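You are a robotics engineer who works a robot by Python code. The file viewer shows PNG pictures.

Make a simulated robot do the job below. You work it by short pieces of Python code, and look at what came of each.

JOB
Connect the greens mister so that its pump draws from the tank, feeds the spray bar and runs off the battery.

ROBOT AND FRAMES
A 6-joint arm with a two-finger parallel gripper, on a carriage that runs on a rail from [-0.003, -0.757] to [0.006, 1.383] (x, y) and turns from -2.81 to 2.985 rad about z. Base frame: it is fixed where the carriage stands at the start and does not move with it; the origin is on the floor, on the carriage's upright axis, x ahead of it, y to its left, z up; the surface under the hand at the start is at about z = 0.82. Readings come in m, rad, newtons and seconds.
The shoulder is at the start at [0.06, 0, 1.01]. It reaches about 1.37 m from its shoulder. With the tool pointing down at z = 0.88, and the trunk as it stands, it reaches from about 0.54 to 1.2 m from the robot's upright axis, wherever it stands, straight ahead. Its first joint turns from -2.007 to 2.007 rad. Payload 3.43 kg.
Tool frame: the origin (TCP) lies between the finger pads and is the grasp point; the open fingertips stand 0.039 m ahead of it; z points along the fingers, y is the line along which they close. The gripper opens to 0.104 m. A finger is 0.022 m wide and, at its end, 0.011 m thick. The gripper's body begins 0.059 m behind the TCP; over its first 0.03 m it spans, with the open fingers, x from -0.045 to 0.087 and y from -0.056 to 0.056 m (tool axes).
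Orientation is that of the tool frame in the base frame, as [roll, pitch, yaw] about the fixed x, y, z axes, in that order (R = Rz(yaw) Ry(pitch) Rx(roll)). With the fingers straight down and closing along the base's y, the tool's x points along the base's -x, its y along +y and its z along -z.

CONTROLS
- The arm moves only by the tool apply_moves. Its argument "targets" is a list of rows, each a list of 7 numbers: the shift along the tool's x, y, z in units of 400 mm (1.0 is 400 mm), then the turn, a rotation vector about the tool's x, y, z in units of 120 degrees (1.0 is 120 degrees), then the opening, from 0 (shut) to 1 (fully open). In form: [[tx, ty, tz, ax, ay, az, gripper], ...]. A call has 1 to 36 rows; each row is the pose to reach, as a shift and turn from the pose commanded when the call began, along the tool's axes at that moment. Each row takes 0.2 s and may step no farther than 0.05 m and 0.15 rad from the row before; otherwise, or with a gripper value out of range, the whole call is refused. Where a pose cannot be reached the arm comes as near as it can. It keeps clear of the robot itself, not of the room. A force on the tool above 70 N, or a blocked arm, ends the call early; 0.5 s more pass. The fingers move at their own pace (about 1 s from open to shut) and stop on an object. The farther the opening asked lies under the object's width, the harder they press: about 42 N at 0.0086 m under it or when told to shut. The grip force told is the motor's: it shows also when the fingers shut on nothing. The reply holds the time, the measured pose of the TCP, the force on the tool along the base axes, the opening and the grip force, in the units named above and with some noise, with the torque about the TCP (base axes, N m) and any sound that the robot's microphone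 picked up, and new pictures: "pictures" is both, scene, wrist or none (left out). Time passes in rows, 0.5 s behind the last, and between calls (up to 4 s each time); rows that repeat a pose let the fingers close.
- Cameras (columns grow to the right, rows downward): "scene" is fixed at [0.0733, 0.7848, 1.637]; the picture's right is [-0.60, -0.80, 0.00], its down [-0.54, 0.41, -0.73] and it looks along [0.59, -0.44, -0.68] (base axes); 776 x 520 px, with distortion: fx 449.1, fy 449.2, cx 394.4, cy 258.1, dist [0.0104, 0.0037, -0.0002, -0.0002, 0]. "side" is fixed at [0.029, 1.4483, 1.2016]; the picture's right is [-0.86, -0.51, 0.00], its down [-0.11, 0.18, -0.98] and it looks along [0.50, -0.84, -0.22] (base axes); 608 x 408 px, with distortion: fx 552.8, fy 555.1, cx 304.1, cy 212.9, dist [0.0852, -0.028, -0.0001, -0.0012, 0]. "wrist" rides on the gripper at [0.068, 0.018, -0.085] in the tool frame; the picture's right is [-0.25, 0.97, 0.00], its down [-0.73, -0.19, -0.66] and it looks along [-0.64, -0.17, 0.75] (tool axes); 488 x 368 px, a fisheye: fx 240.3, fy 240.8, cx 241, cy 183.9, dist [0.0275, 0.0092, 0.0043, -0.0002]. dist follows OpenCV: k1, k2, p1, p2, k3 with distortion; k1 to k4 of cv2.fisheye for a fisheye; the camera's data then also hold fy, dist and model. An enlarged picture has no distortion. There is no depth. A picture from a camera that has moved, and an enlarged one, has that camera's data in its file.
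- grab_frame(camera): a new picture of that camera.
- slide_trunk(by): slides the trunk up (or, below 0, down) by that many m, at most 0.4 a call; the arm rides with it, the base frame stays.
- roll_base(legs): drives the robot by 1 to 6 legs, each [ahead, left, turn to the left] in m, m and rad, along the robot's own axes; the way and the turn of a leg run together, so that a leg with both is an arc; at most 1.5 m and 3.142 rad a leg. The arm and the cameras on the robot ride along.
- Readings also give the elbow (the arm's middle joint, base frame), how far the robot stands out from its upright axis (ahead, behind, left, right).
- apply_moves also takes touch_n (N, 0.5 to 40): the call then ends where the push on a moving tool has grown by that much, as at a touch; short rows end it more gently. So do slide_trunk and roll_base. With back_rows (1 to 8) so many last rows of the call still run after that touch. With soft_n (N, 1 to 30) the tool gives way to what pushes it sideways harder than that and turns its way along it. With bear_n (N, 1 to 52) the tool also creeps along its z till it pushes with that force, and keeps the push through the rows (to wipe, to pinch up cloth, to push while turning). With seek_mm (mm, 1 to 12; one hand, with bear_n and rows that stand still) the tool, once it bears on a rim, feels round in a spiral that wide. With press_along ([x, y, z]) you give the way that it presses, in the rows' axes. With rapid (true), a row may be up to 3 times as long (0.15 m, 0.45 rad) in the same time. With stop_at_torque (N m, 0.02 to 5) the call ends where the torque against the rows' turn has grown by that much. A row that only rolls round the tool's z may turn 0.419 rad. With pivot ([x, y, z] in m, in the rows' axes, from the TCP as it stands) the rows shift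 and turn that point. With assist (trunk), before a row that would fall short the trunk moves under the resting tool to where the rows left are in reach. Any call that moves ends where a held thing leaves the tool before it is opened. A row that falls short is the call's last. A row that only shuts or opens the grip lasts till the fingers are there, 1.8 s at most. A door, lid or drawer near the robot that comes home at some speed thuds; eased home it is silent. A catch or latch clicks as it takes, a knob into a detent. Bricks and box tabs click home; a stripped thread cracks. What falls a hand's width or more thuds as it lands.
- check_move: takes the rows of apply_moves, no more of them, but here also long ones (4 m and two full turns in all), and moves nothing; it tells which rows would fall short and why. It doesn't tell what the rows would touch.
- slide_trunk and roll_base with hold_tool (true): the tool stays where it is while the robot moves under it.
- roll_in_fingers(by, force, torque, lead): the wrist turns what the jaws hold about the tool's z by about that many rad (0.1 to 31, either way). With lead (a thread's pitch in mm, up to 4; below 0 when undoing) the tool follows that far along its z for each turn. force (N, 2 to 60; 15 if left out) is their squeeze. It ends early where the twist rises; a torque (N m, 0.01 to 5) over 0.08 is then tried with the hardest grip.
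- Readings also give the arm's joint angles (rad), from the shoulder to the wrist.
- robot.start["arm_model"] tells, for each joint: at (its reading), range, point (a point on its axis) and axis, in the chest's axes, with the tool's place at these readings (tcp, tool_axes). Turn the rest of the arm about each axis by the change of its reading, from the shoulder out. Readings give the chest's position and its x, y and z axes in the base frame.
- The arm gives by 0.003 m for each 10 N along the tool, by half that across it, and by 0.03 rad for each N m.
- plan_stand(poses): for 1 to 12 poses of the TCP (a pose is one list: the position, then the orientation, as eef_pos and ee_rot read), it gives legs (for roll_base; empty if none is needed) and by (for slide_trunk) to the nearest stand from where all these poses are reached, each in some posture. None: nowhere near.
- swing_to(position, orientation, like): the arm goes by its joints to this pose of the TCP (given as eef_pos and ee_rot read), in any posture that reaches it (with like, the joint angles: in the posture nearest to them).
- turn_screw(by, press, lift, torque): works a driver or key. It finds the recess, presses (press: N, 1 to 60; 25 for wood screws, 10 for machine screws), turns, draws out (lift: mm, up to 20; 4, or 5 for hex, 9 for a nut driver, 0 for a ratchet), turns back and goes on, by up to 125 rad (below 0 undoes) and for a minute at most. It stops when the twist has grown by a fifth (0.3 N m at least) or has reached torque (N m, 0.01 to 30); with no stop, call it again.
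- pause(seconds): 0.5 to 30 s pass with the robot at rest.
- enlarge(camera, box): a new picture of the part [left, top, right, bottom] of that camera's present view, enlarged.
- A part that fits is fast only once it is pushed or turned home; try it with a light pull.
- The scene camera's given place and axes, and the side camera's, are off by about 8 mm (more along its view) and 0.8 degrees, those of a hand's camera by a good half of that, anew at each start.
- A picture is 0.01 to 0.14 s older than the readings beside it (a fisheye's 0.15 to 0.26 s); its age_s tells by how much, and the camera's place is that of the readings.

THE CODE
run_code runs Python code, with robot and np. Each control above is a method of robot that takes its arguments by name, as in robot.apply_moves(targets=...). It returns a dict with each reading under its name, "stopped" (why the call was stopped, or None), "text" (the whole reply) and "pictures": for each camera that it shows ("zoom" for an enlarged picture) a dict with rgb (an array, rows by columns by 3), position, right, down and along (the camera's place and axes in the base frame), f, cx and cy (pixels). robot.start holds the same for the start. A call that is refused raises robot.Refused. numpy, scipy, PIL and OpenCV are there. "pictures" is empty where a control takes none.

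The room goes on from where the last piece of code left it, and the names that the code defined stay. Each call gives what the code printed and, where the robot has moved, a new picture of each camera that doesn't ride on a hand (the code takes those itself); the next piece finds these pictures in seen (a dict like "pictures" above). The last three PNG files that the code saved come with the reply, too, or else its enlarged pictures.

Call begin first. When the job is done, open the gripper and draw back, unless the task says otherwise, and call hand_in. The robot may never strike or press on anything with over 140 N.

Request:
begin()

```text
The code runs in /workdir/runs/start0.
clock: 0.0
eef_pos: [0.6952, -0.1424, 1.2287]
ee_rot: [-3.142, 0.0, -3.141]
force: [-0.1, 0.3, 0.3]
torque: [-0.02, -0.02, 0.0]
finger_gap: 0.1037
gripper_force: 0.0
joint angles: [0.222, 0.291, 0.0, 1.864, 0.0, 0.986, -0.222]
elbow: [0.2983, -0.0539, 1.6574]
trunk travel left (down, up): [-0.625, 0.365]
robot x, y, heading: [0.0014, 0.0013, -0.001]
stands out: [0.76, 0.249, 1.614, 0.987]
chest position: [0.0006, -0.0, 1.0094]
chest axes: [[1.0, 0.0, 0.0], [0.0, 1.0, 0.0], [0.0, 0.0, 1.0]]
at 0 s; pictures: scene, side
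```

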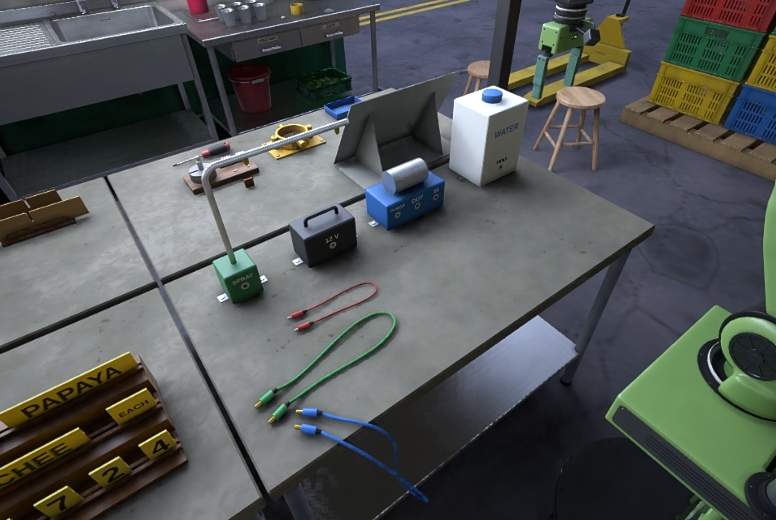

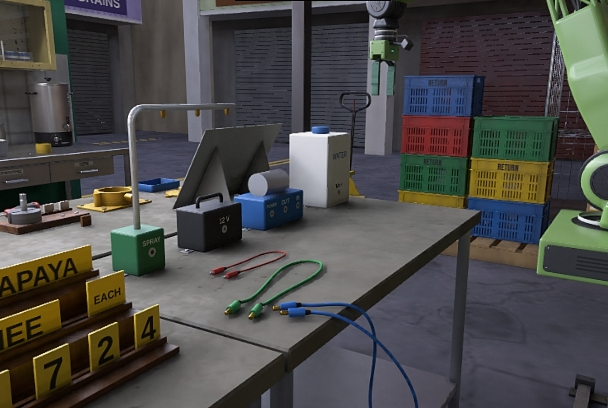

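```python
from PIL import Image
print(robot.start.keys())
print(robot.start['arm_model'])
def sv(p,name): Image.fromarray(np.asarray(p['rgb']).astype(np.uint8)).save(name)
z=robot.enlarge(camera='scene',box=[350,140,470,240]); sv(z['pictures']['zoom'],'a.png'); print(z['text']); print({k:v for k,v in z['pictures']['zoom'].items() if k!='rgb'}, z['pictures']['zoom']['rgb'].shape)
z=robot.enlarge(camera='scene',box=[230,270,450,510]); sv(z['pictures']['zoom'],'b.png')
z=robot.grab_frame(camera='wrist'); sv(z['pictures']['wrist'],'c.png'); print({k:v for k,v in z['pictures']['wrist'].items() if k!='rgb'})
```

```text
dict_keys(['stopped', 'text', 'clock', 'eef_pos', 'ee_rot', 'force', 'torque', 'finger_gap', 'gripper_force', 'joint angles', 'elbow', 'trunk travel left (down, up)', 'robot x, y, heading', 'stands out', 'chest position', 'chest axes', 'pictures', 'arm_model'])
{'at': [0.22096, 0.29077, 0.0, 1.86436, 0.0, 0.98663, -0.22096], 'range': [[-1.95477, 1.95477], [-0.31416, 2.70526], [0.0, 0.0], [0.03491, 2.56563], [-2.86234, 2.86234], [-2.00713, 2.00713], [-3.00197, 3.00197]], 'point': [[0.06, 0.0, -0.1], [0.06, 0.0, 0.0], [0.1179, -0.013, 0.1983], [0.2964, -0.0531, 0.6477], [0.4411, -0.0856, 0.6053], [0.6957, -0.1428, 0.4327], [0.6957, -0.1428, 0.3627]], 'axis': [[0.0, 0.0, -1.0], [0.2192, 0.9757, 0.0], [0.0, 0.0, 0.0], [0.2192, 0.9757, 0.0], [0.8138, -0.1829, -0.5516], [0.2192, 0.9757, 0.0], [0.0, 0.0, -1.0]], 'slides': [False, False, False, False, False, False, False], 'tcp': [0.6957, -0.1428, 0.2182], 'tool_axes': [[-1.0, 0.0, 0.0], [0.0, 1.0, 0.0], [0.0, 0.0, -1.0]]}
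5.20 times; it has an f, cx and cy of its own
{'position': array([0.0733, 0.7848, 1.637 ]), 'right': array([-0.5995, -0.8003,  0.    ]), 'down': array([-0.5446,  0.408 , -0.7327]), 'along': array([ 0.5864, -0.4393, -0.6805]), 'f': 2335.2, 'cx': 306.8, 'cy': 613.4, 'age_s': 0.032} (519, 776, 3)
{'position': array([ 0.6275, -0.1252,  1.3141]), 'right': array([ 2.523e-01,  9.677e-01, -7.000e-04]), 'down': array([ 0.7291, -0.1896,  0.6577]), 'along': array([ 0.6363, -0.1664, -0.7533]), 'f': 240.3, 'cx': 241.0, 'cy': 183.9, 'fy': 240.8, 'dist': array([ 0.0275,  0.0092,  0.0043, -0.0002]), 'model': 'fisheye', 'age_s': 0.197}
at 0 s; pictures: a.png, b.png, c.png
```

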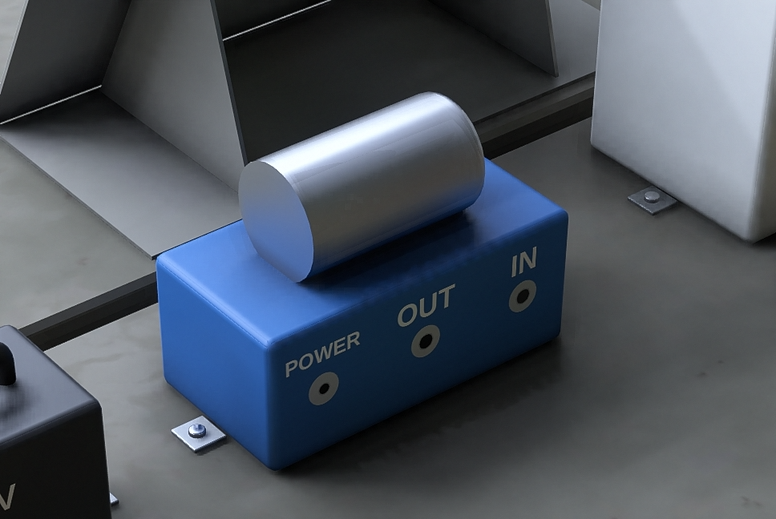

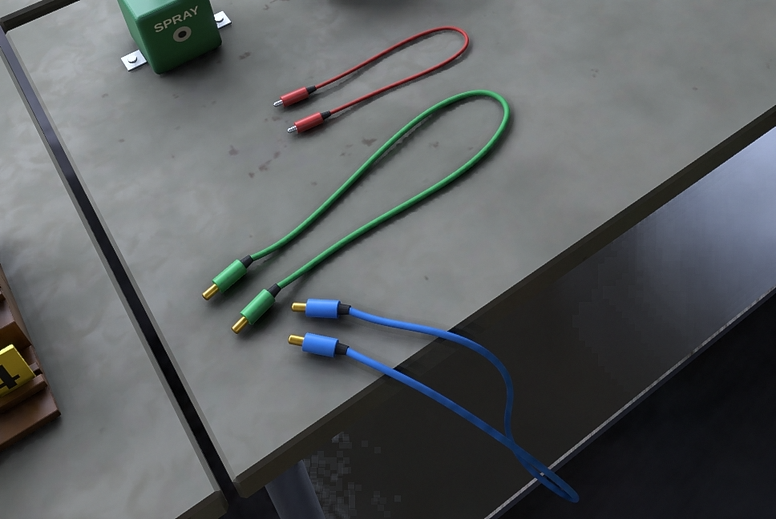

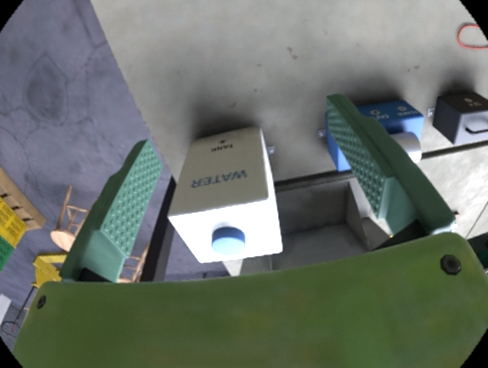

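```python
z=robot.enlarge(camera='scene',box=[430,80,560,200]); sv(z['pictures']['zoom'],'a.png'); ZT=z['pictures']['zoom']
z=robot.enlarge(camera='scene',box=[205,195,375,315]); sv(z['pictures']['zoom'],'b.png'); ZB=z['pictures']['zoom']
z=robot.enlarge(camera='side',box=[100,120,360,290]); sv(z['pictures']['zoom'],'c.png'); ZS=z['pictures']['zoom']
for Z in (ZT,ZB,ZS): print({k:v for k,v in Z.items() if k!='rgb'},Z['rgb'].shape)
```

```text
{'position': array([0.0733, 0.7848, 1.637 ]), 'right': array([-0.5995, -0.8003,  0.    ]), 'down': array([-0.5446,  0.408 , -0.7327]), 'along': array([ 0.5864, -0.4393, -0.6805]), 'f': 1949.2, 'cx': -48.0, 'cy': 771.0, 'age_s': 0.032} (519, 776, 3)
{'position': array([0.0733, 0.7848, 1.637 ]), 'right': array([-0.5995, -0.8003,  0.    ]), 'down': array([-0.5446,  0.408 , -0.7327]), 'along': array([ 0.5864, -0.4393, -0.6805]), 'f': 1945.2, 'cx': 839.1, 'cy': 273.2, 'age_s': 0.032} (519, 776, 3)
{'position': array([0.029 , 1.4483, 1.2016]), 'right': array([-0.8579, -0.5139,  0.    ]), 'down': array([-0.1106,  0.1846, -0.9766]), 'along': array([ 0.5018, -0.8378, -0.2152]), 'f': 1305.0, 'cx': 475.9, 'cy': 223.1, 'age_s': 0.032} (410, 608, 3)
at 0 s; pictures: a.png, b.png, c.png
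```

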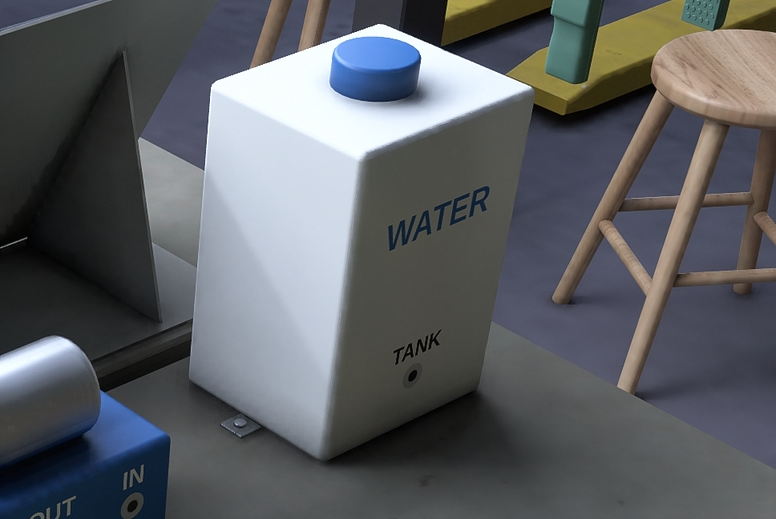

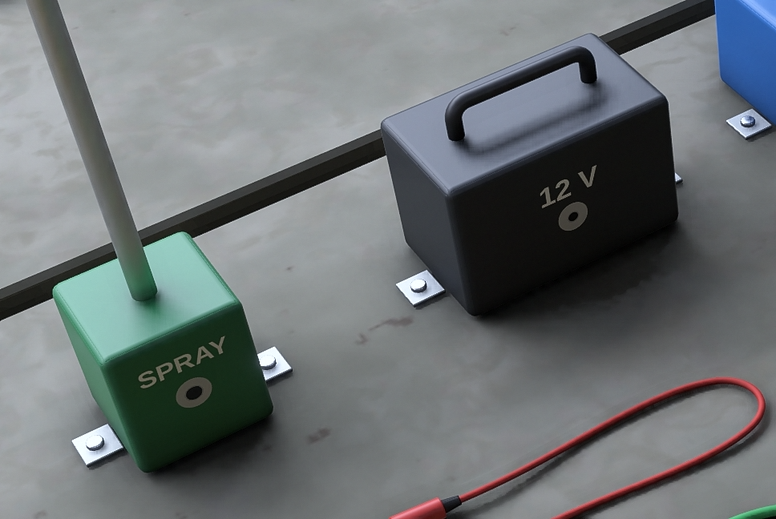

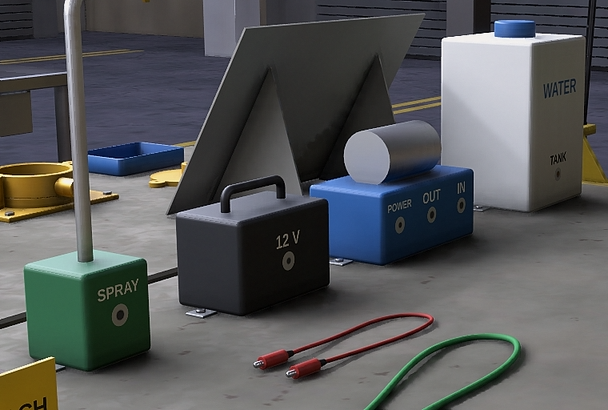

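```python
import cv2
from scipy.spatial.transform import Rotation as Rot
np.set_printoptions(precision=4,suppress=True,linewidth=150)
def ray(p,u,v):
    f=p['f']; fy=p.get('fy',f)
    if 'dist' in p and p['dist'] is not None:
        K=np.array([[f,0,p['cx']],[0,fy,p['cy']],[0,0,1]],float)
        pt=np.array([[[u,v]]],float)
        if p.get('model')=='fisheye': x,y=cv2.fisheye.undistortPoints(pt,K,np.array(p['dist'],float))[0,0]
        else: x,y=cv2.undistortPoints(pt,K,np.array(p['dist'],float))[0,0]
    else: x,y=(u-p['cx'])/f,(v-p['cy'])/fy
    d=x*np.array(p['right'])+y*np.array(p['down'])+np.array(p['along'])
    return np.array(p['position'],float),d/np.linalg.norm(d)
def onz(p,u,v,z):
    o,d=ray(p,u,v); return o+d*(z-o[2])/d[2]
def onplane(p,u,v,P,n):
    o,d=ray(p,u,v); return o+d*((P-o)@n)/(d@n)
def tri(rs):
    A=np.zeros((3,3));b=np.zeros(3)
    for o,d in rs:
        M=np.eye(3)-np.outer(d,d);A+=M;b+=M@o
    X=np.linalg.solve(A,b)
    return X,np.array([np.linalg.norm(np.cross(X-o,d)) for o,d in rs])
def proj(p,X):
    d=np.array(X)-p['position']; c=np.array([d@p['right'],d@p['down'],d@p['along']])
    f=p['f']; fy=p.get('fy',f)
    if 'dist' in p:
        K=np.array([[f,0,p['cx']],[0,fy,p['cy']],[0,0,1]],float)
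        if p.get('model')=='fisheye': return cv2.fisheye.projectPoints(c.reshape(1,1,3),np.zeros(3),np.zeros(3),K,np.array(p['dist'],float))[0][0,0]
        return cv2.projectPoints(c.reshape(1,1,3),np.zeros(3),np.zeros(3),K,np.array(p['dist'],float))[0][0,0]
    return np.array([p['cx']+f*c[0]/c[2],p['cy']+fy*c[1]/c[2]])
ZP=dict(position=ZT['position'],right=ZT['right'],down=ZT['down'],along=ZT['along'],f=2335.2,cx=306.8,cy=613.4)
ports={}
for n,(Z,a),b in [('TANK',(ZT,(412,376)),(558,174)),('IN',(ZP,(522,296)),(461,205)),('OUT',(ZP,(425,341)),(431,214)),('POWER',(ZP,(323,388)),(399.5,224.5)),('12V',(ZB,(572.5,216)),(288,260.5)),('SPRAY',(ZB,(194,392)),(120,314))]:
    X,e=tri([ray(Z,*a),ray(ZS,*b)]); ports[n]=X; print(n,X,e)
S0=robot.start['pictures']['scene']; D0=robot.start['pictures']['side']
print({k:v for k,v in S0.items() if k!='rgb'})
for n,uv in dict(r1=(298,314),r2=(305,326),g1=(267,397),g2=(279,411),b1=(311,412),b2=(309,430),rloop=(378,287),gloop=(393,317),e1=(268,496),e2=(655,227),e3=(160,284)).items(): print(n,onz(S0,*uv,0.825))
for a,b in [((298,314),(218,270)),((267,397),(233,307)),((311,412),(288,306))]: print(tri([ray(S0,*a),ray(D0,*b)]))
```

```text
TANK [ 0.9057 -0.2692  0.8494] [0.0082 0.0082]
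IN [0.9009 0.0166 0.8526] [0.0082 0.0082]
OUT [0.8997 0.0904 0.8539] [0.0085 0.0085]
POWER [0.8986 0.1634 0.8544] [0.0082 0.0082]
12V [0.8952 0.3812 0.8561] [0.0083 0.0083]
SPRAY [0.8913 0.6279 0.8588] [0.0087 0.0087]
{'position': array([0.0733, 0.7848, 1.637 ]), 'right': array([-0.5995, -0.8003,  0.    ]), 'down': array([-0.5446,  0.408 , -0.7327]), 'along': array([ 0.5864, -0.4393, -0.6805]), 'f': 449.1, 'cx': 394.4, 'cy': 258.1, 'fy': 449.2, 'dist': array([ 0.0104,  0.0037, -0.0002, -0.0002,  0.    ]), 'model': 'radial', 'age_s': 0.032}
r1 [0.7544 0.5566 0.825 ]
r2 [0.7131 0.5606 0.825 ]
g1 [0.5999 0.7071 0.825 ]
g2 [0.5583 0.7014 0.825 ]
b1 [0.5191 0.6528 0.825 ]
b2 [0.4894 0.6735 0.825 ]
rloop [0.713  0.3565 0.825 ]
gloop [0.6138 0.384  0.825 ]
e1 [0.4288 0.785  0.825 ]
e2 [ 0.4307 -0.414   0.825 ]
e3 [1.0474 0.7853 0.825 ]
(array([0.7708, 0.5571, 0.8183]), array([0.0091, 0.0091]))
(array([0.6117, 0.7093, 0.8203]), array([0.008, 0.008]))
(array([0.5302, 0.6542, 0.8201]), array([0.0078, 0.0078]))
at 0 s; pictures: none, as the robot has not moved
```

```python
import time, pickle
EZ=np.array([0,0,1.])
def Rof(psi,tau):
    psi=np.radians(psi);tau=np.radians(tau)
    a=np.array([np.cos(psi),np.sin(psi),0])
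    z=a*np.sin(tau)-EZ*np.cos(tau); x=-a*np.cos(tau)-EZ*np.sin(tau)
    return np.column_stack([x,np.cross(z,x),z])
ST={'r':robot.start,'g':1.0}
def pose(r=None):
    r=r or ST['r']; return np.array(r['eef_pos'],float),Rot.from_euler('xyz',r['ee_rot']).as_matrix()
def rep(r):
    print('t',r.get('clock'),'stop',r['stopped'],'p',np.array(r['eef_pos']),'rot',np.degrees(r['ee_rot']).round(1),'F',r['force'],'gap',r['finger_gap'],'gf',r['gripper_force'],'q',r['joint angles'])
def rows_for(wps,g,step=0.03,astep=0.1,start=None):
    p0,R0=start or pose(); rows=[]; pa,Ra=p0,R0
    for pb,Rb in wps:
        pb=np.array(pb,float)
        if Rb is None: Rb=Ra
        rv=Rot.from_matrix(Ra.T@Rb).as_rotvec()
        n=int(max(1,np.ceil(np.linalg.norm(pb-pa)/step),np.ceil(np.linalg.norm(rv)/astep)))
        for i in range(1,n+1):
            s=i/n; p=pa+(pb-pa)*s; R=Ra@Rot.from_rotvec(rv*s).as_matrix()
            rows.append(list(R0.T@(p-p0)/0.4)+list(Rot.from_matrix(R0.T@R).as_rotvec()/np.radians(120))+[g])
        pa,Ra=pb,Rb
    return [[float(x) for x in r] for r in rows]
def do(rows,quiet=False,**kw):
    r=robot.apply_moves(targets=rows,**kw); ST['r']=r; ST['g']=rows[-1][6]
    if not quiet or r['stopped']: rep(r)
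    return r
def go(p,R=None,g=None,step=0.03,astep=0.1,hold=0,quiet=False,**kw):
    if g is None: g=ST['g']
    if R is None: R=pose()[1]
    while True:
        rows=rows_for([(p,R)],g,step,astep)
        if len(rows)+hold<=36:
            return do(rows+[rows[-1]]*hold,quiet,**kw)
        r=do(rows[:30],True,**kw)
        if r['stopped']: return r
def chk(p,R):
    rows=rows_for([(p,R)],ST['g'],0.05,0.15)
    if len(rows)>36: rows=rows[::2]+[rows[-1]]
    print(robot.check_move(targets=rows)['text'])
def wrist(name=None):
    r=robot.grab_frame(camera='wrist'); p=r['pictures']['wrist']
    if name: sv(p,name)
    return p
def zoom(cam,box,name=None):
    r=robot.enlarge(camera=cam,box=[int(round(b)) for b in box]); p=r['pictures']['zoom']
    if name: sv(p,name)
    return p
chk([0.6,0.5,1.1],Rof(60,0))
r=go([0.6,0.15,1.25],Rof(20,0))
r=go([0.58,0.55,1.08],Rof(80,-10),hold=2)
print(r['text'])
W1=wrist('a.png')
```

```text
would fall short: row 9, 10, 11, 12, 13, 14 (row 9: the arm would meet the robot's body; short by 0.047 m and 0.07 rad; no clear posture reaches the last pose from here; with assist the robot looks for a place from which the rows are in reach)
t 2.7 stop None p [0.6011 0.1511 1.2482] rot [-179.9   -0.3 -160.1] F [-0.1, -0.3, 0.3] gap 0.1037 gf 0.0 q [-0.276, 0.161, 0.0, 2.009, -0.005, 0.976, -0.07]
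t 3.8 stop None p [0.597  0.2056 1.2244] rot [-179.2   -1.4 -151.8] F [-0.5, -0.4, 0.0] gap 0.1037 gf 0.0 q [-0.372, 0.199, 0.0, 2.012, -0.021, 0.949, -0.108]
clock: 3.8
eef_pos: [0.597, 0.2056, 1.2244]
ee_rot: [-3.128, -0.024, -2.65]
force: [-0.5, -0.4, 0.0]
torque: [-0.02, -0.03, 0.0]
finger_gap: 0.1037
gripper_force: 0.0
joint angles: [-0.372, 0.199, 0.0, 2.012, -0.021, 0.949, -0.108]
elbow: [0.2274, 0.0655, 1.6749]
out of reach, approached as far as the arm can: row 3 (row 3: the arm would meet the robot's body; short by 0.026 m and 0.07 rad)
joints allow a turn about the tool's z of: [3.142, -2.793]
trunk travel left (down, up): [-0.625, 0.365]
robot x, y, heading: [0.0014, 0.0013, -0.001]
stands out: [0.669, 0.249, 1.614, 0.987]
chest position: [0.0007, -0.0, 1.0094]
chest axes: [[1.0, 0.0, -0.0001], [0.0, 1.0, -0.0001], [0.0001, 0.0001, 1.0]]
at 4 s; pictures: scene, side, a.png
```

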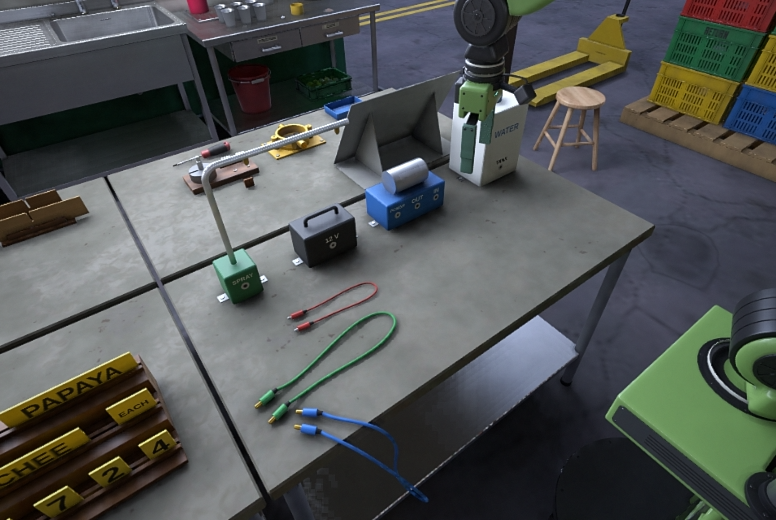

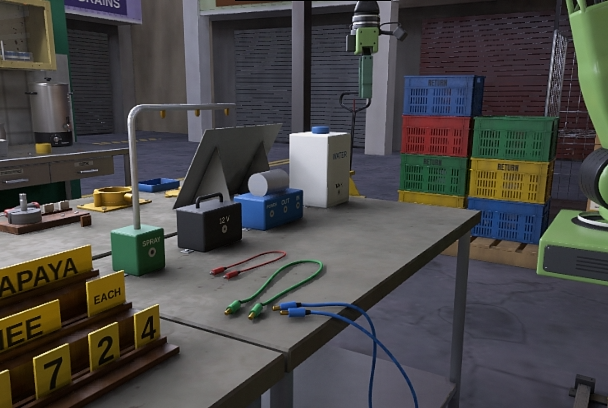

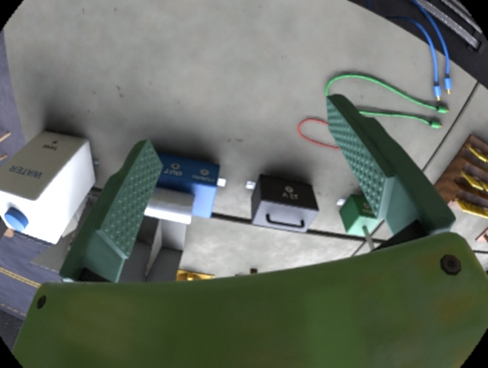

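```python
for p,R in [([0.6,0.5,1.22],Rof(28,0)),([0.7,0.2,1.22],Rof(28,0)),([0.6,0.2,1.22],Rof(80,0)),([0.6,0.2,1.0],Rof(28,0)),([0.7,0.5,1.1],Rof(0,0)),([0.7,0.5,1.1],Rof(80,0)),([0.6,0.2,1.22],Rof(0,25)),([0.85,0.1,0.95],Rof(0,25))]:
    print(p); chk(p,R)
for p,R in [([0.5,0.66,0.86],Rof(60,25)),([0.6,0.7,0.86],Rof(100,25)),([0.75,0.56,0.86],Rof(90,25)),([0.86,-0.27,0.88],Rof(0,25)),([0.86,0.63,0.88],Rof(0,25)),([0.86,0.1,0.88],Rof(0,25))]:
    print(p,robot.plan_stand(poses=[list(p)+list(Rot.from_matrix(R).as_euler('xyz'))])['text'])
```

```text
[0.6, 0.5, 1.22]
would fall short: row 1, 2, 3, 4, 5, 6 (row 1: the arm would meet the robot's body; short by 0.049 m and 0.0 rad; no clear posture reaches the last pose from here; with assist the robot looks for a place from which the rows are in reach)
[0.7, 0.2, 1.22]
every row is in reach
[0.6, 0.2, 1.22]
every row is in reach
[0.6, 0.2, 1.0]
every row is in reach
[0.7, 0.5, 1.1]
would fall short: row 1, 2, 3, 4, 5, 6, 7 (row 1: the arm would meet the robot's body; short by 0.048 m and 0.07 rad; no clear posture reaches the last pose from here; with assist the robot looks for a place from which the rows are in reach)
[0.7, 0.5, 1.1]
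would fall short: row 1, 2, 3, 4, 5, 6, 7 (row 1: the arm would meet the robot's body; short by 0.048 m and 0.122 rad; no clear posture reaches the last pose from here; with assist the robot looks for a place from which the rows are in reach)
[0.6, 0.2, 1.22]
would fall short: row 1, 2, 3, 4, 5 (row 1: the arm would meet the robot's body; short by 0.001 m and 0.07 rad; no clear posture reaches the last pose from here; it does with the tool turned by [0.175, 0.192, 0.087] rad about the base axes; with assist the robot looks for a place from which the rows are in reach)
[0.85, 0.1, 0.95]
every row is in reach
[0.5, 0.66, 0.86] legs: [[0.0, 0.0, -0.262]]
by: 0.0
[0.6, 0.7, 0.86] legs: [[0.0, 0.0, -0.524]]
by: 0.0
[0.75, 0.56, 0.86] legs: [[0.0, 0.0, 0.262]]
by: 0.0
[0.86, -0.27, 0.88] legs: []
by: 0.0
[0.86, 0.63, 0.88] legs: [[0.0006, 0.1457, 0.0], [0.0, 0.0, 0.262]]
by: 0.0
[0.86, 0.1, 0.88] legs: []
by: 0.0
at 4 s; pictures: scene, side
```

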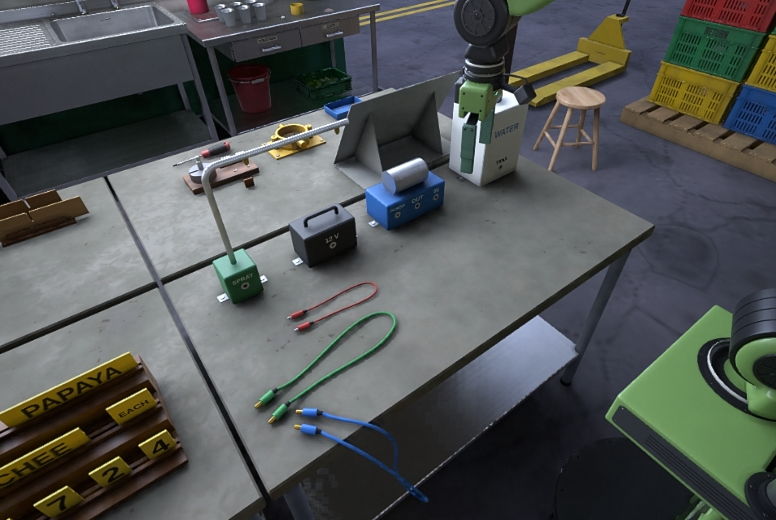

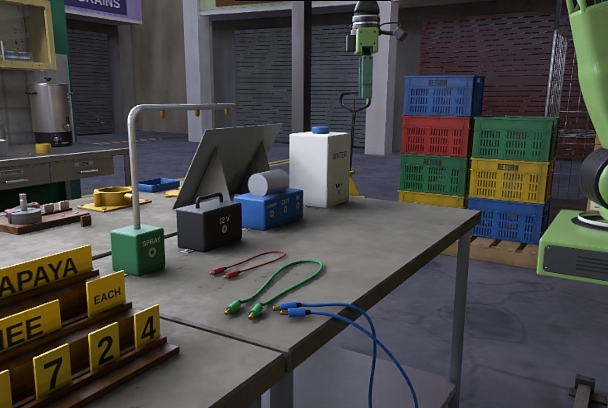

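```python
def chkw(wps):
    rows=rows_for(wps,ST['g'],5,5)
    return robot.check_move(targets=rows)['text']
for rad,z in [(0.65,0.9),(0.85,0.9)]:
  for sgn in (1,-1):
    angs=[0]+[sgn*a for a in range(10,81,10)]
    wps=[([0.06+rad*np.cos(np.radians(a)),rad*np.sin(np.radians(a)),z],Rof(a,0)) for a in angs]
    print(rad,z,sgn,chkw(wps))
z=zoom('side',[400,0,608,408],'a.png')
```

```text
0.65 0.9 1 would fall short: row 4, 5, 6, 7, 8, 9 (row 4: the arm would meet the robot's body; short by 0.101 m and 0.157 rad; another posture of the arm reaches the last pose; with assist the robot looks for a place from which the rows are in reach)
0.65 0.9 -1 would fall short: row 4, 5, 6, 7, 8, 9 (row 4: the arm would meet the robot's body; short by 0.099 m and 0.157 rad; another posture of the arm reaches the last pose; with assist the robot looks for a place from which the rows are in reach)
0.85 0.9 1 would fall short: row 4, 5, 6, 7, 8, 9 (row 4: the arm would meet the robot's body; short by 0.136 m and 0.157 rad; another posture of the arm reaches the last pose; with assist the robot looks for a place from which the rows are in reach)
0.85 0.9 -1 would fall short: row 4, 5, 6, 7, 8, 9 (row 4: the arm would meet the robot's body; short by 0.127 m and 0.157 rad; another posture of the arm reaches the last pose; with assist the robot looks for a place from which the rows are in reach)
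at 4 s; pictures: scene, side, a.png
```

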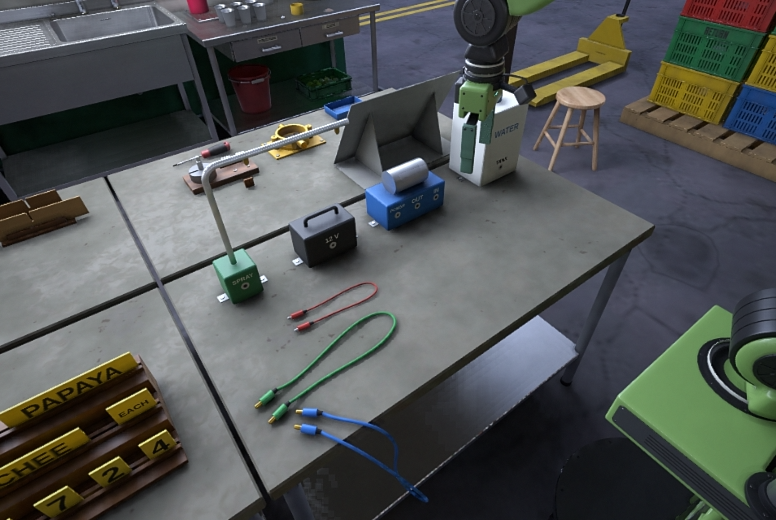

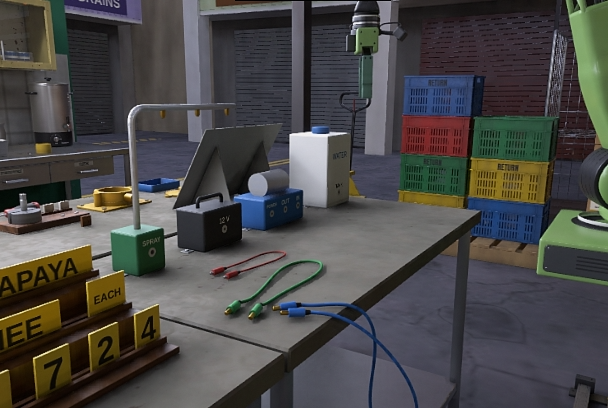

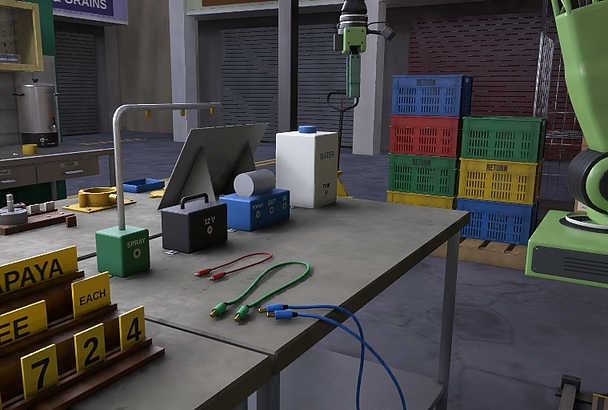

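```python
r=go([0.72,0.09,1.0],Rof(0,10),hold=2)
W=wrist('a.png')
for n in ['IN','OUT','POWER']: print(n,proj(W,ports[n]))
u,v=proj(W,ports['OUT'])
Z=zoom('wrist',[u-90,v-68,u+90,v+68],'b.png'); print({k:v for k,v in Z.items() if k!='rgb'},Z['rgb'].shape)
print({k:v for k,v in W.items() if k!='rgb'})
```

```text
t 6.5 stop None p [0.7196 0.0899 1.0006] rot [179.7  10.1 179.9] F [-0.6, -0.2, 0.5] gap 0.1037 gf 0.1 q [-0.141, 0.496, 0.0, 2.152, -0.063, 0.319, 0.201]
IN [218.3877 188.047 ]
OUT [267.6858 178.2757]
POWER [317.9888 167.9253]
{'position': array([0.6377, 0.1078, 1.0726]), 'right': array([0.249 , 0.9673, 0.0484]), 'down': array([ 0.6028, -0.1939,  0.7739]), 'along': array([ 0.758 , -0.1635, -0.6314]), 'f': 596.8, 'cx': 164.4, 'cy': 260.9, 'age_s': 0.204} (488, 488, 3)
{'position': array([0.6377, 0.1078, 1.0726]), 'right': array([0.249 , 0.9673, 0.0484]), 'down': array([ 0.6028, -0.1939,  0.7739]), 'along': array([ 0.758 , -0.1635, -0.6314]), 'f': 240.3, 'cx': 241.0, 'cy': 183.9, 'fy': 240.8, 'dist': array([ 0.0275,  0.0092,  0.0043, -0.0002]), 'model': 'fisheye', 'age_s': 0.204}
at 7 s; pictures: scene, side, a.png, b.png
```

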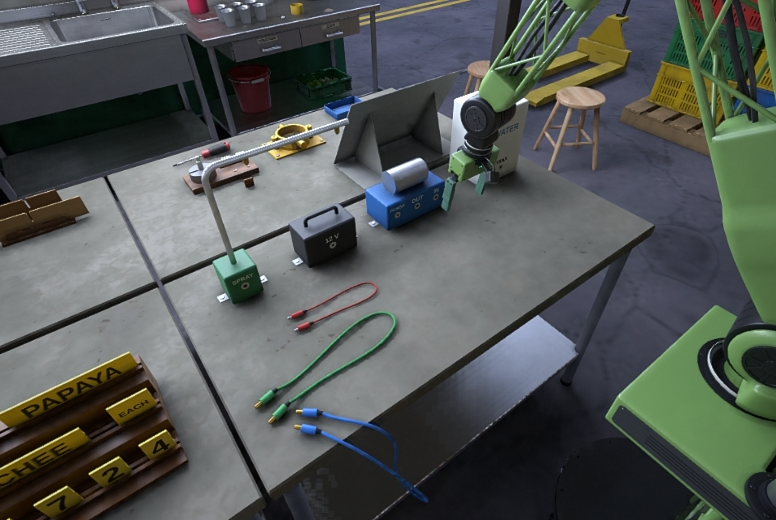

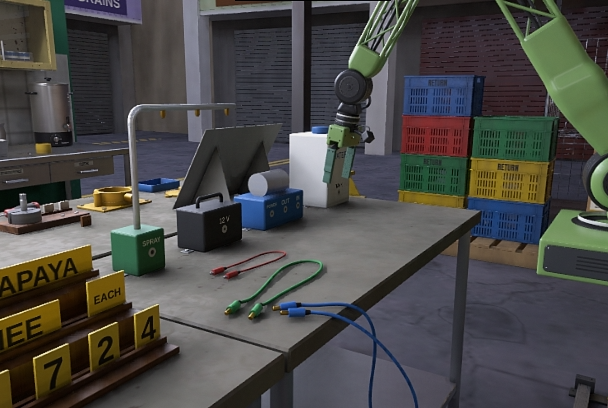

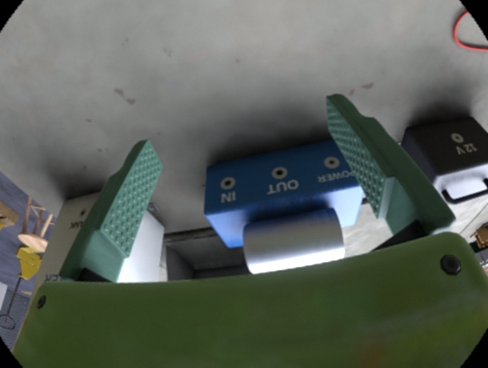

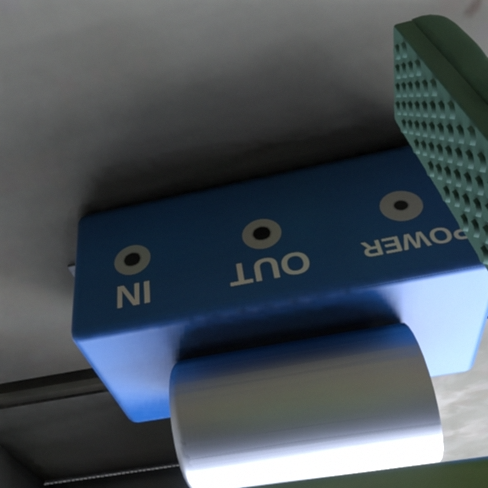

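```python
def find_hole(Z,X,rad=0.004,search=0.025):
    rgb=np.asarray(Z['rgb']).astype(np.uint8); g=cv2.GaussianBlur(rgb.astype(np.float32).mean(2),(0,0),1.0)
    uv=proj(Z,X); dist=(X-Z['position'])@Z['along']; s=Z['f']/dist
    best=None
    for th in range(8,120,4):
        m=(g<th).astype(np.uint8)
        cs,_=cv2.findContours(m,cv2.RETR_LIST,cv2.CHAIN_APPROX_NONE)
        for c in cs:
            if len(c)<12: continue
            A=cv2.contourArea(c)
            if not(np.pi*(0.0015*s)**2<A<np.pi*(0.0065*s)**2): continue
            e=cv2.fitEllipse(c); (cx,cy),(w,h),an=e
            if np.hypot(cx-uv[0],cy-uv[1])>search*s or min(w,h)/max(w,h)<0.3: continue
            if abs(A/(np.pi*w*h/4)-1)>0.05: continue
            mi=np.zeros(g.shape,np.uint8); cv2.ellipse(mi,((cx,cy),(w*.6,h*.6),an),1,-1)
            mo=np.zeros(g.shape,np.uint8); cv2.ellipse(mo,((cx,cy),(w*1.75,h*1.75),an),1,-1); cv2.ellipse(mo,((cx,cy),(w*1.3,h*1.3),an),0,-1)
            if mi.sum()==0 or mo.sum()==0: continue
            gi=np.median(g[mi>0]); go_=np.percentile(g[mo>0],5); gm=np.median(g[mo>0])
            if go_<gi+12 or g[mo>0].std()>0.15*gm: continue
            sc=(go_-gi)/(gi+10)-2*abs(th-(gi+gm)/2)/(gm-gi)
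            if best is None or sc>best[0]: best=(sc,e)
    return None if best is None else best[1]
OBS=[]
def meanpose(n=4):
    ps=[];Rs=[]
    for i in range(n):
        r=robot.grab_frame(camera='wrist'); ps.append(r['eef_pos']); Rs.append(Rot.from_euler('xyz',r['ee_rot']))
    return np.mean(ps,0),Rot.concatenate(Rs).mean().as_matrix(),r['pictures']['wrist']
r=robot.grab_frame(camera='wrist'); print(r.keys()); print(r['text'])
```

```text
dict_keys(['stopped', 'text', 'taken', 'pictures'])
taken
at 7 s; pictures: none, as the robot has not moved
```

```python
def camR(p): 
    M=np.column_stack([p['right'],p['down'],p['along']]); U,_,V=np.linalg.svd(M); return U@V
for i in range(3):
    W=wrist(); print(W['position'],W['along'])
for i in range(4):
    r=robot.pause(seconds=0.5); ST['r']=r; W=wrist(); p,R=pose(); print(r['eef_pos'],r['ee_rot'],R.T@(W['position']-p),R.T@W['along'],R.T@W['right'])
from PIL import ImageDraw
def look(X,half=25,name=None):
    W=wrist(); u,v=proj(W,X)
    if not(5<u<483 and 5<v<363): return None
    return zoom('wrist',[max(0,u-half),max(0,v-half),min(488,u+half),min(368,v+half)],name)
def tile(ims,name,cols=3,sz=330):
    rows=(len(ims)+cols-1)//cols; T=Image.new('RGB',(cols*sz,rows*sz))
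    for i,im in enumerate(ims): T.paste(Image.fromarray(np.asarray(im).astype(np.uint8)).resize((sz,sz)),((i%cols)*sz,(i//cols)*sz))
    T.save(name)
def obs(names,half=30,search=0.025):
    ims=[]
    for n in names:
        Z=look(ports[n],half)
        if Z is None: continue
        e=find_hole(Z,ports[n],search=search); im=np.array(Z['rgb']).astype(np.uint8).copy()
        if e is not None:
            cv2.ellipse(im,e,(255,0,0),1); OBS.append(dict(n=n,Z={k:v for k,v in Z.items() if k!='rgb'},uv=np.array(e[0]),e=e,pose=pose()))
        ims.append(im)
    return ims
ims=obs(['IN','OUT','POWER']); tile(ims,'a.png'); print([(o['n'],o['e'],o['Z']['f']) for o in OBS])
```

```text
[0.6377 0.1078 1.0726] [ 0.758  -0.1635 -0.6314]
[0.6377 0.1078 1.0726] [ 0.758  -0.1635 -0.6314]
[0.6377 0.1078 1.0726] [ 0.758  -0.1635 -0.6314]
[0.7197, 0.0899, 1.0007] [3.137, 0.177, 3.142] [ 0.0681  0.0184 -0.0851] [-0.635  -0.1673  0.7541] [-0.2538  0.9672  0.0009]
[0.7197, 0.0899, 1.0007] [3.137, 0.177, 3.142] [ 0.0681  0.0184 -0.0851] [-0.6349 -0.1674  0.7542] [-0.2539  0.9672  0.0009]
[0.7197, 0.0899, 1.0007] [3.137, 0.177, 3.142] [ 0.0681  0.0184 -0.0851] [-0.6349 -0.1673  0.7542] [-0.2539  0.9672  0.0009]
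[0.7197, 0.0899, 1.0007] [3.137, 0.177, 3.142] [ 0.0681  0.0184 -0.0851] [-0.6349 -0.1673  0.7542] [-0.2538  0.9672  0.0009]
[('IN', ((323.9613037109375, 206.4136505126953), (37.01773452758789, 50.868125915527344), 66.19174194335938), 1820.5), ('OUT', ((329.9269714355469, 205.46617126464844), (39.175540924072266, 53.682090759277344), 79.3118896484375), 1820.5), ('POWER', ((341.6145935058594, 206.36123657226562), (27.31875991821289, 40.9876823425293), 89.27429962158203), 1733.0)]
at 9 s; pictures: scene, side, a.png
```

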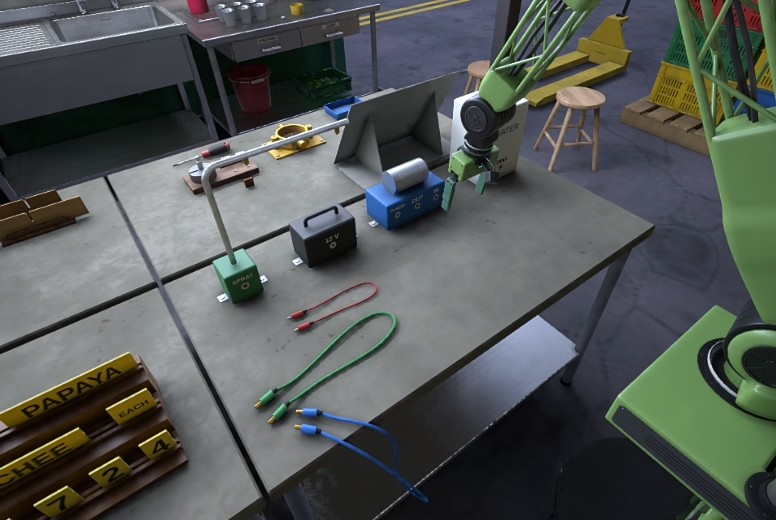

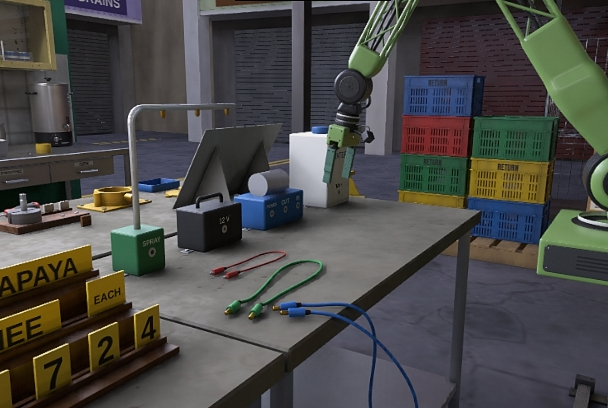

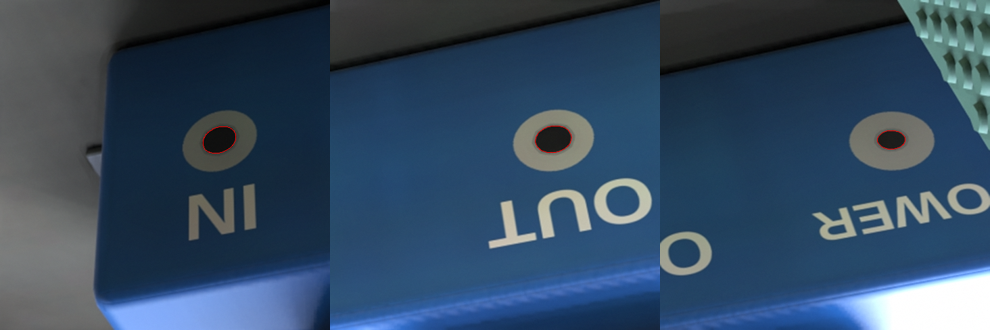

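```python
from scipy.optimize import least_squares
AM=robot.start['arm_model']; IDX=[0,1,3,4,5,6]
def fk(q,base=(0,0,0),cz=1.0094):
    T=np.eye(4)
    for i in IDX:
        ax=np.array(AM['axis'][i],float); ax/=np.linalg.norm(ax); pt=np.array(AM['point'][i])
        R=Rot.from_rotvec(ax*(q[i]-AM['at'][i])).as_matrix(); M=np.eye(4); M[:3,:3]=R; M[:3,3]=pt-R@pt; T=T@M
    p=T[:3,:3]@AM['tcp']+T[:3,3]; R=T[:3,:3]@np.array(AM['tool_axes']).T
    B=Rot.from_euler('z',base[2]).as_matrix()
    return B@p+np.array([base[0],base[1],cz]),B@R
def ik(p,R,base=(0,0,0),cz=1.0094,q0=None):
    q0=np.array(q0 if q0 is not None else [0,0.4,0,2.0,0,0.7,0],float)
    def f(x):
        q=q0.copy(); q[IDX]=x; pp,RR=fk(q,base,cz); return np.r_[pp-p,0.3*Rot.from_matrix(RR.T@R).as_rotvec()]
    s=least_squares(f,q0[IDX]); q=q0.copy(); q[IDX]=s.x; return q.round(2),round(float(np.linalg.norm(s.fun)),4)
print(fk(ST['r']['joint angles'])[0],ST['r']['eef_pos'])
for cz in (1.0094,0.8,0.7,0.6):
    print(cz)
    for p,R,b in [([0.85,0.02,0.885],Rof(0,25),(0,0,0)),([0.5,0.65,0.855],Rof(50,25),(0,0.2,0.6)),([0.6,0.7,0.855],Rof(100,25),(0,0.3,0.4)),([0.75,0.55,0.855],Rof(90,25),(0,0.3,0)),([0.6,0.1,0.855],Rof(-60,25),(0,0.1,0)),([0.6,0.1,0.855],Rof(0,25),(0,0.1,0))]:
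        print('  ',p,ik(np.array(p),R,b,cz))
```

```text
[0.7193 0.0905 0.9999] [0.7197, 0.0899, 1.0007]
1.0094
   [0.85, 0.02, 0.885] (array([-0.03,  0.73,  0.  ,  2.05,  0.16, -0.08, -0.13]), 0.0)
   [0.5, 0.65, 0.855] (array([-0.12,  0.7 ,  0.  ,  2.45, -0.15, -0.44, -0.  ]), 0.0)
   [0.6, 0.7, 0.855] (array([-0.07,  0.73,  0.  ,  2.22,  1.44,  0.42, -2.67]), 0.0)
   [0.75, 0.55, 0.855] (array([-0.23,  0.77,  0.  ,  2.04,  1.11,  0.48, -2.39]), 0.0)
   [0.6, 0.1, 0.855] (array([-0.16,  0.69,  0.  ,  2.5 ,  1.11, -0.45,  0.1 ]), 0.0)
   [0.6, 0.1, 0.855] (array([ 0.  ,  0.69,  0.  ,  2.61, -0.  , -0.59,  0.  ]), 0.0)
0.8
   [0.85, 0.02, 0.885] (array([-0.03,  0.48,  0.  ,  1.93, -0.04,  0.29,  0.07]), 0.0)
   [0.5, 0.65, 0.855] (array([-0.12,  0.33,  0.  ,  2.33,  0.94,  0.08, -1.07]), 0.0)
   [0.6, 0.7, 0.855] (array([-0.07,  0.44,  0.  ,  2.11,  0.79,  0.61, -1.93]), 0.0)
   [0.75, 0.55, 0.855] (array([-0.23,  0.52,  0.  ,  1.94,  0.69,  0.7 , -1.88]), 0.0)
   [0.6, 0.1, 0.855] (array([-0.16,  0.31,  0.  ,  2.37, -0.98,  0.49,  2.09]), 0.0)
   [0.6, 0.1, 0.855] (array([ 0.  ,  0.26,  0.  ,  2.47, -0.  , -0.03,  0.  ]), 0.0)
0.7
   [0.85, 0.02, 0.885] (array([-0.03,  0.39,  0.  ,  1.83, -0.03,  0.49,  0.05]), 0.0)
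   [0.5, 0.65, 0.855] (array([-0.12,  0.21,  0.  ,  2.22,  0.22,  0.29, -0.35]), 0.0)
   [0.6, 0.7, 0.855] (array([-0.07,  0.33,  0.  ,  2.01,  0.62,  0.76, -1.72]), 0.0)
   [0.75, 0.55, 0.855] (array([-0.23,  0.42,  0.  ,  1.85,  0.58,  0.86, -1.72]), 0.0)
   [0.6, 0.1, 0.855] (array([-0.16,  0.18,  0.  ,  2.26, -0.7 ,  0.66,  1.76]), 0.0)
   [0.6, 0.1, 0.855] (array([ 0.  ,  0.12,  0.  ,  2.35,  0.  ,  0.24, -0.  ]), 0.0)
0.6
   [0.85, 0.02, 0.885] (array([-0.03,  0.33,  0.  ,  1.7 , -0.02,  0.68,  0.04]), 0.0)
   [0.5, 0.65, 0.855] (array([-0.12,  0.11,  0.  ,  2.08,  0.13,  0.52, -0.25]), 0.0)
   [0.6, 0.7, 0.855] (array([-0.07,  0.25,  0.  ,  1.89,  0.52,  0.94, -1.57]), 0.0)
   [0.75, 0.55, 0.855] (array([-0.23,  0.35,  0.  ,  1.72,  0.5 ,  1.02, -1.6 ]), 0.0)
   [0.6, 0.1, 0.855] (array([-0.16,  0.08,  0.  ,  2.12, -0.55,  0.85,  1.56]), 0.0)
   [0.6, 0.1, 0.855] (array([ 0.  ,  0.01,  0.  ,  2.21,  0.  ,  0.49, -0.  ]), 0.0)
at 9 s; pictures: none, as the robot has not moved
```

```python
print(tri([ray(S0,608,417),ray(D0,540,240)]))
r=robot.slide_trunk(by=-0.37,hold_tool=True); ST['r']=r; rep(r); print(r['text'])
```

```text
(array([0.171 , 0.2584, 0.9031]), array([0.0115, 0.0115]))
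t 14.7 stop None p [0.7204 0.0907 1.0013] rot [179.7  10.1 180. ] F [-0.3, -0.1, 0.1] gap 0.1037 gf 0.0 q [-0.143, 0.19, 0.0, 1.691, -0.023, 1.087, 0.152]
clock: 14.7
eef_pos: [0.7204, 0.0907, 1.0013]
ee_rot: [3.137, 0.177, 3.142]
force: [-0.3, -0.1, 0.1]
torque: [0.01, 0.03, 0.01]
finger_gap: 0.1037
gripper_force: 0.0
joint angles: [-0.143, 0.19, 0.0, 1.691, -0.023, 1.087, 0.152]
elbow: [0.2322, 0.0202, 1.3098]
trunk travel left (down, up): [-0.255, 0.735]
robot x, y, heading: [0.0014, 0.0013, -0.001]
stands out: [0.752, 0.249, 1.614, 0.987]
chest position: [0.0004, 0.0011, 0.64]
chest axes: [[1.0, 0.0, 0.0001], [0.0, 1.0, 0.0], [-0.0001, 0.0, 1.0]]
at 15 s; pictures: scene, side
```

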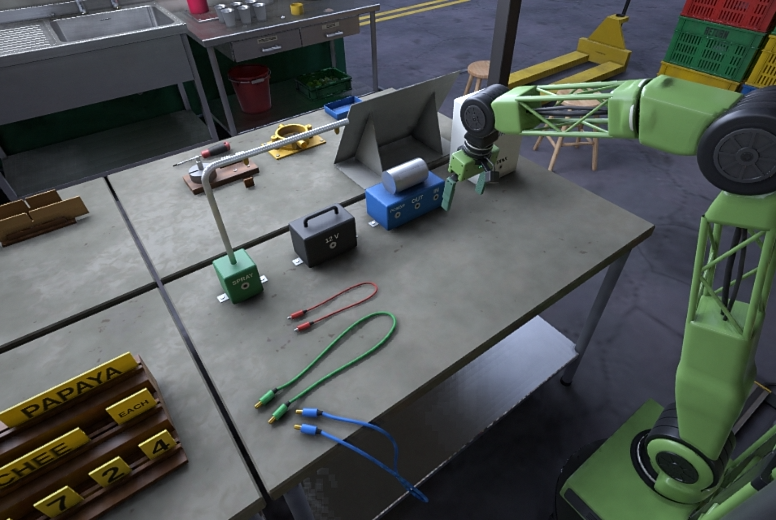

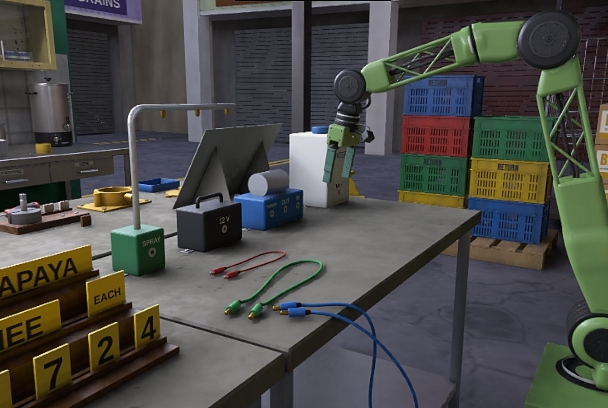

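```python
for n in ports: ports[n]=ports[n]+np.array([-0.005,0.01,0.005])
allims=[]
views=[([0.72,0.09,1.0],Rof(0,10)),([0.80,0.10,0.91],Rof(0,25)),([0.78,0.02,0.93],Rof(30,20)),([0.78,0.17,0.93],Rof(-30,20)),([0.79,0.10,0.96],Rof(0,-5)),([0.78,0.10,0.93],Rof(0,40)),
 ([0.78,0.10,0.93],Rot.from_euler('x',20,degrees=True).as_matrix()@Rof(0,20)),([0.78,0.10,0.93],Rot.from_euler('x',-20,degrees=True).as_matrix()@Rof(0,20)),([0.68,0.10,0.92],Rof(0,25))]
for p,R in views:
    r=go(p,R,hold=3,quiet=True); ST['r']=robot.pause(seconds=0.5)
    n0=len(OBS); allims+=obs(['IN','OUT','POWER'],half=32); print(pose()[0],len(OBS)-n0)
tile(allims,'a.png',cols=6,sz=200)
```

```text
[0.7177 0.0896 0.9996] 3
[0.8011 0.1001 0.9087] 2
[0.7824 0.0199 0.9311] 3
[0.7797 0.1197 0.9311] 3
[0.7887 0.1029 0.9593] 3
[0.781  0.1016 0.9306] 2
[0.7788 0.0975 0.9292] 3
[0.7809 0.1    0.9296] 3
[0.6807 0.0976 0.9197] 3
at 35 s; pictures: scene, side, a.png
```

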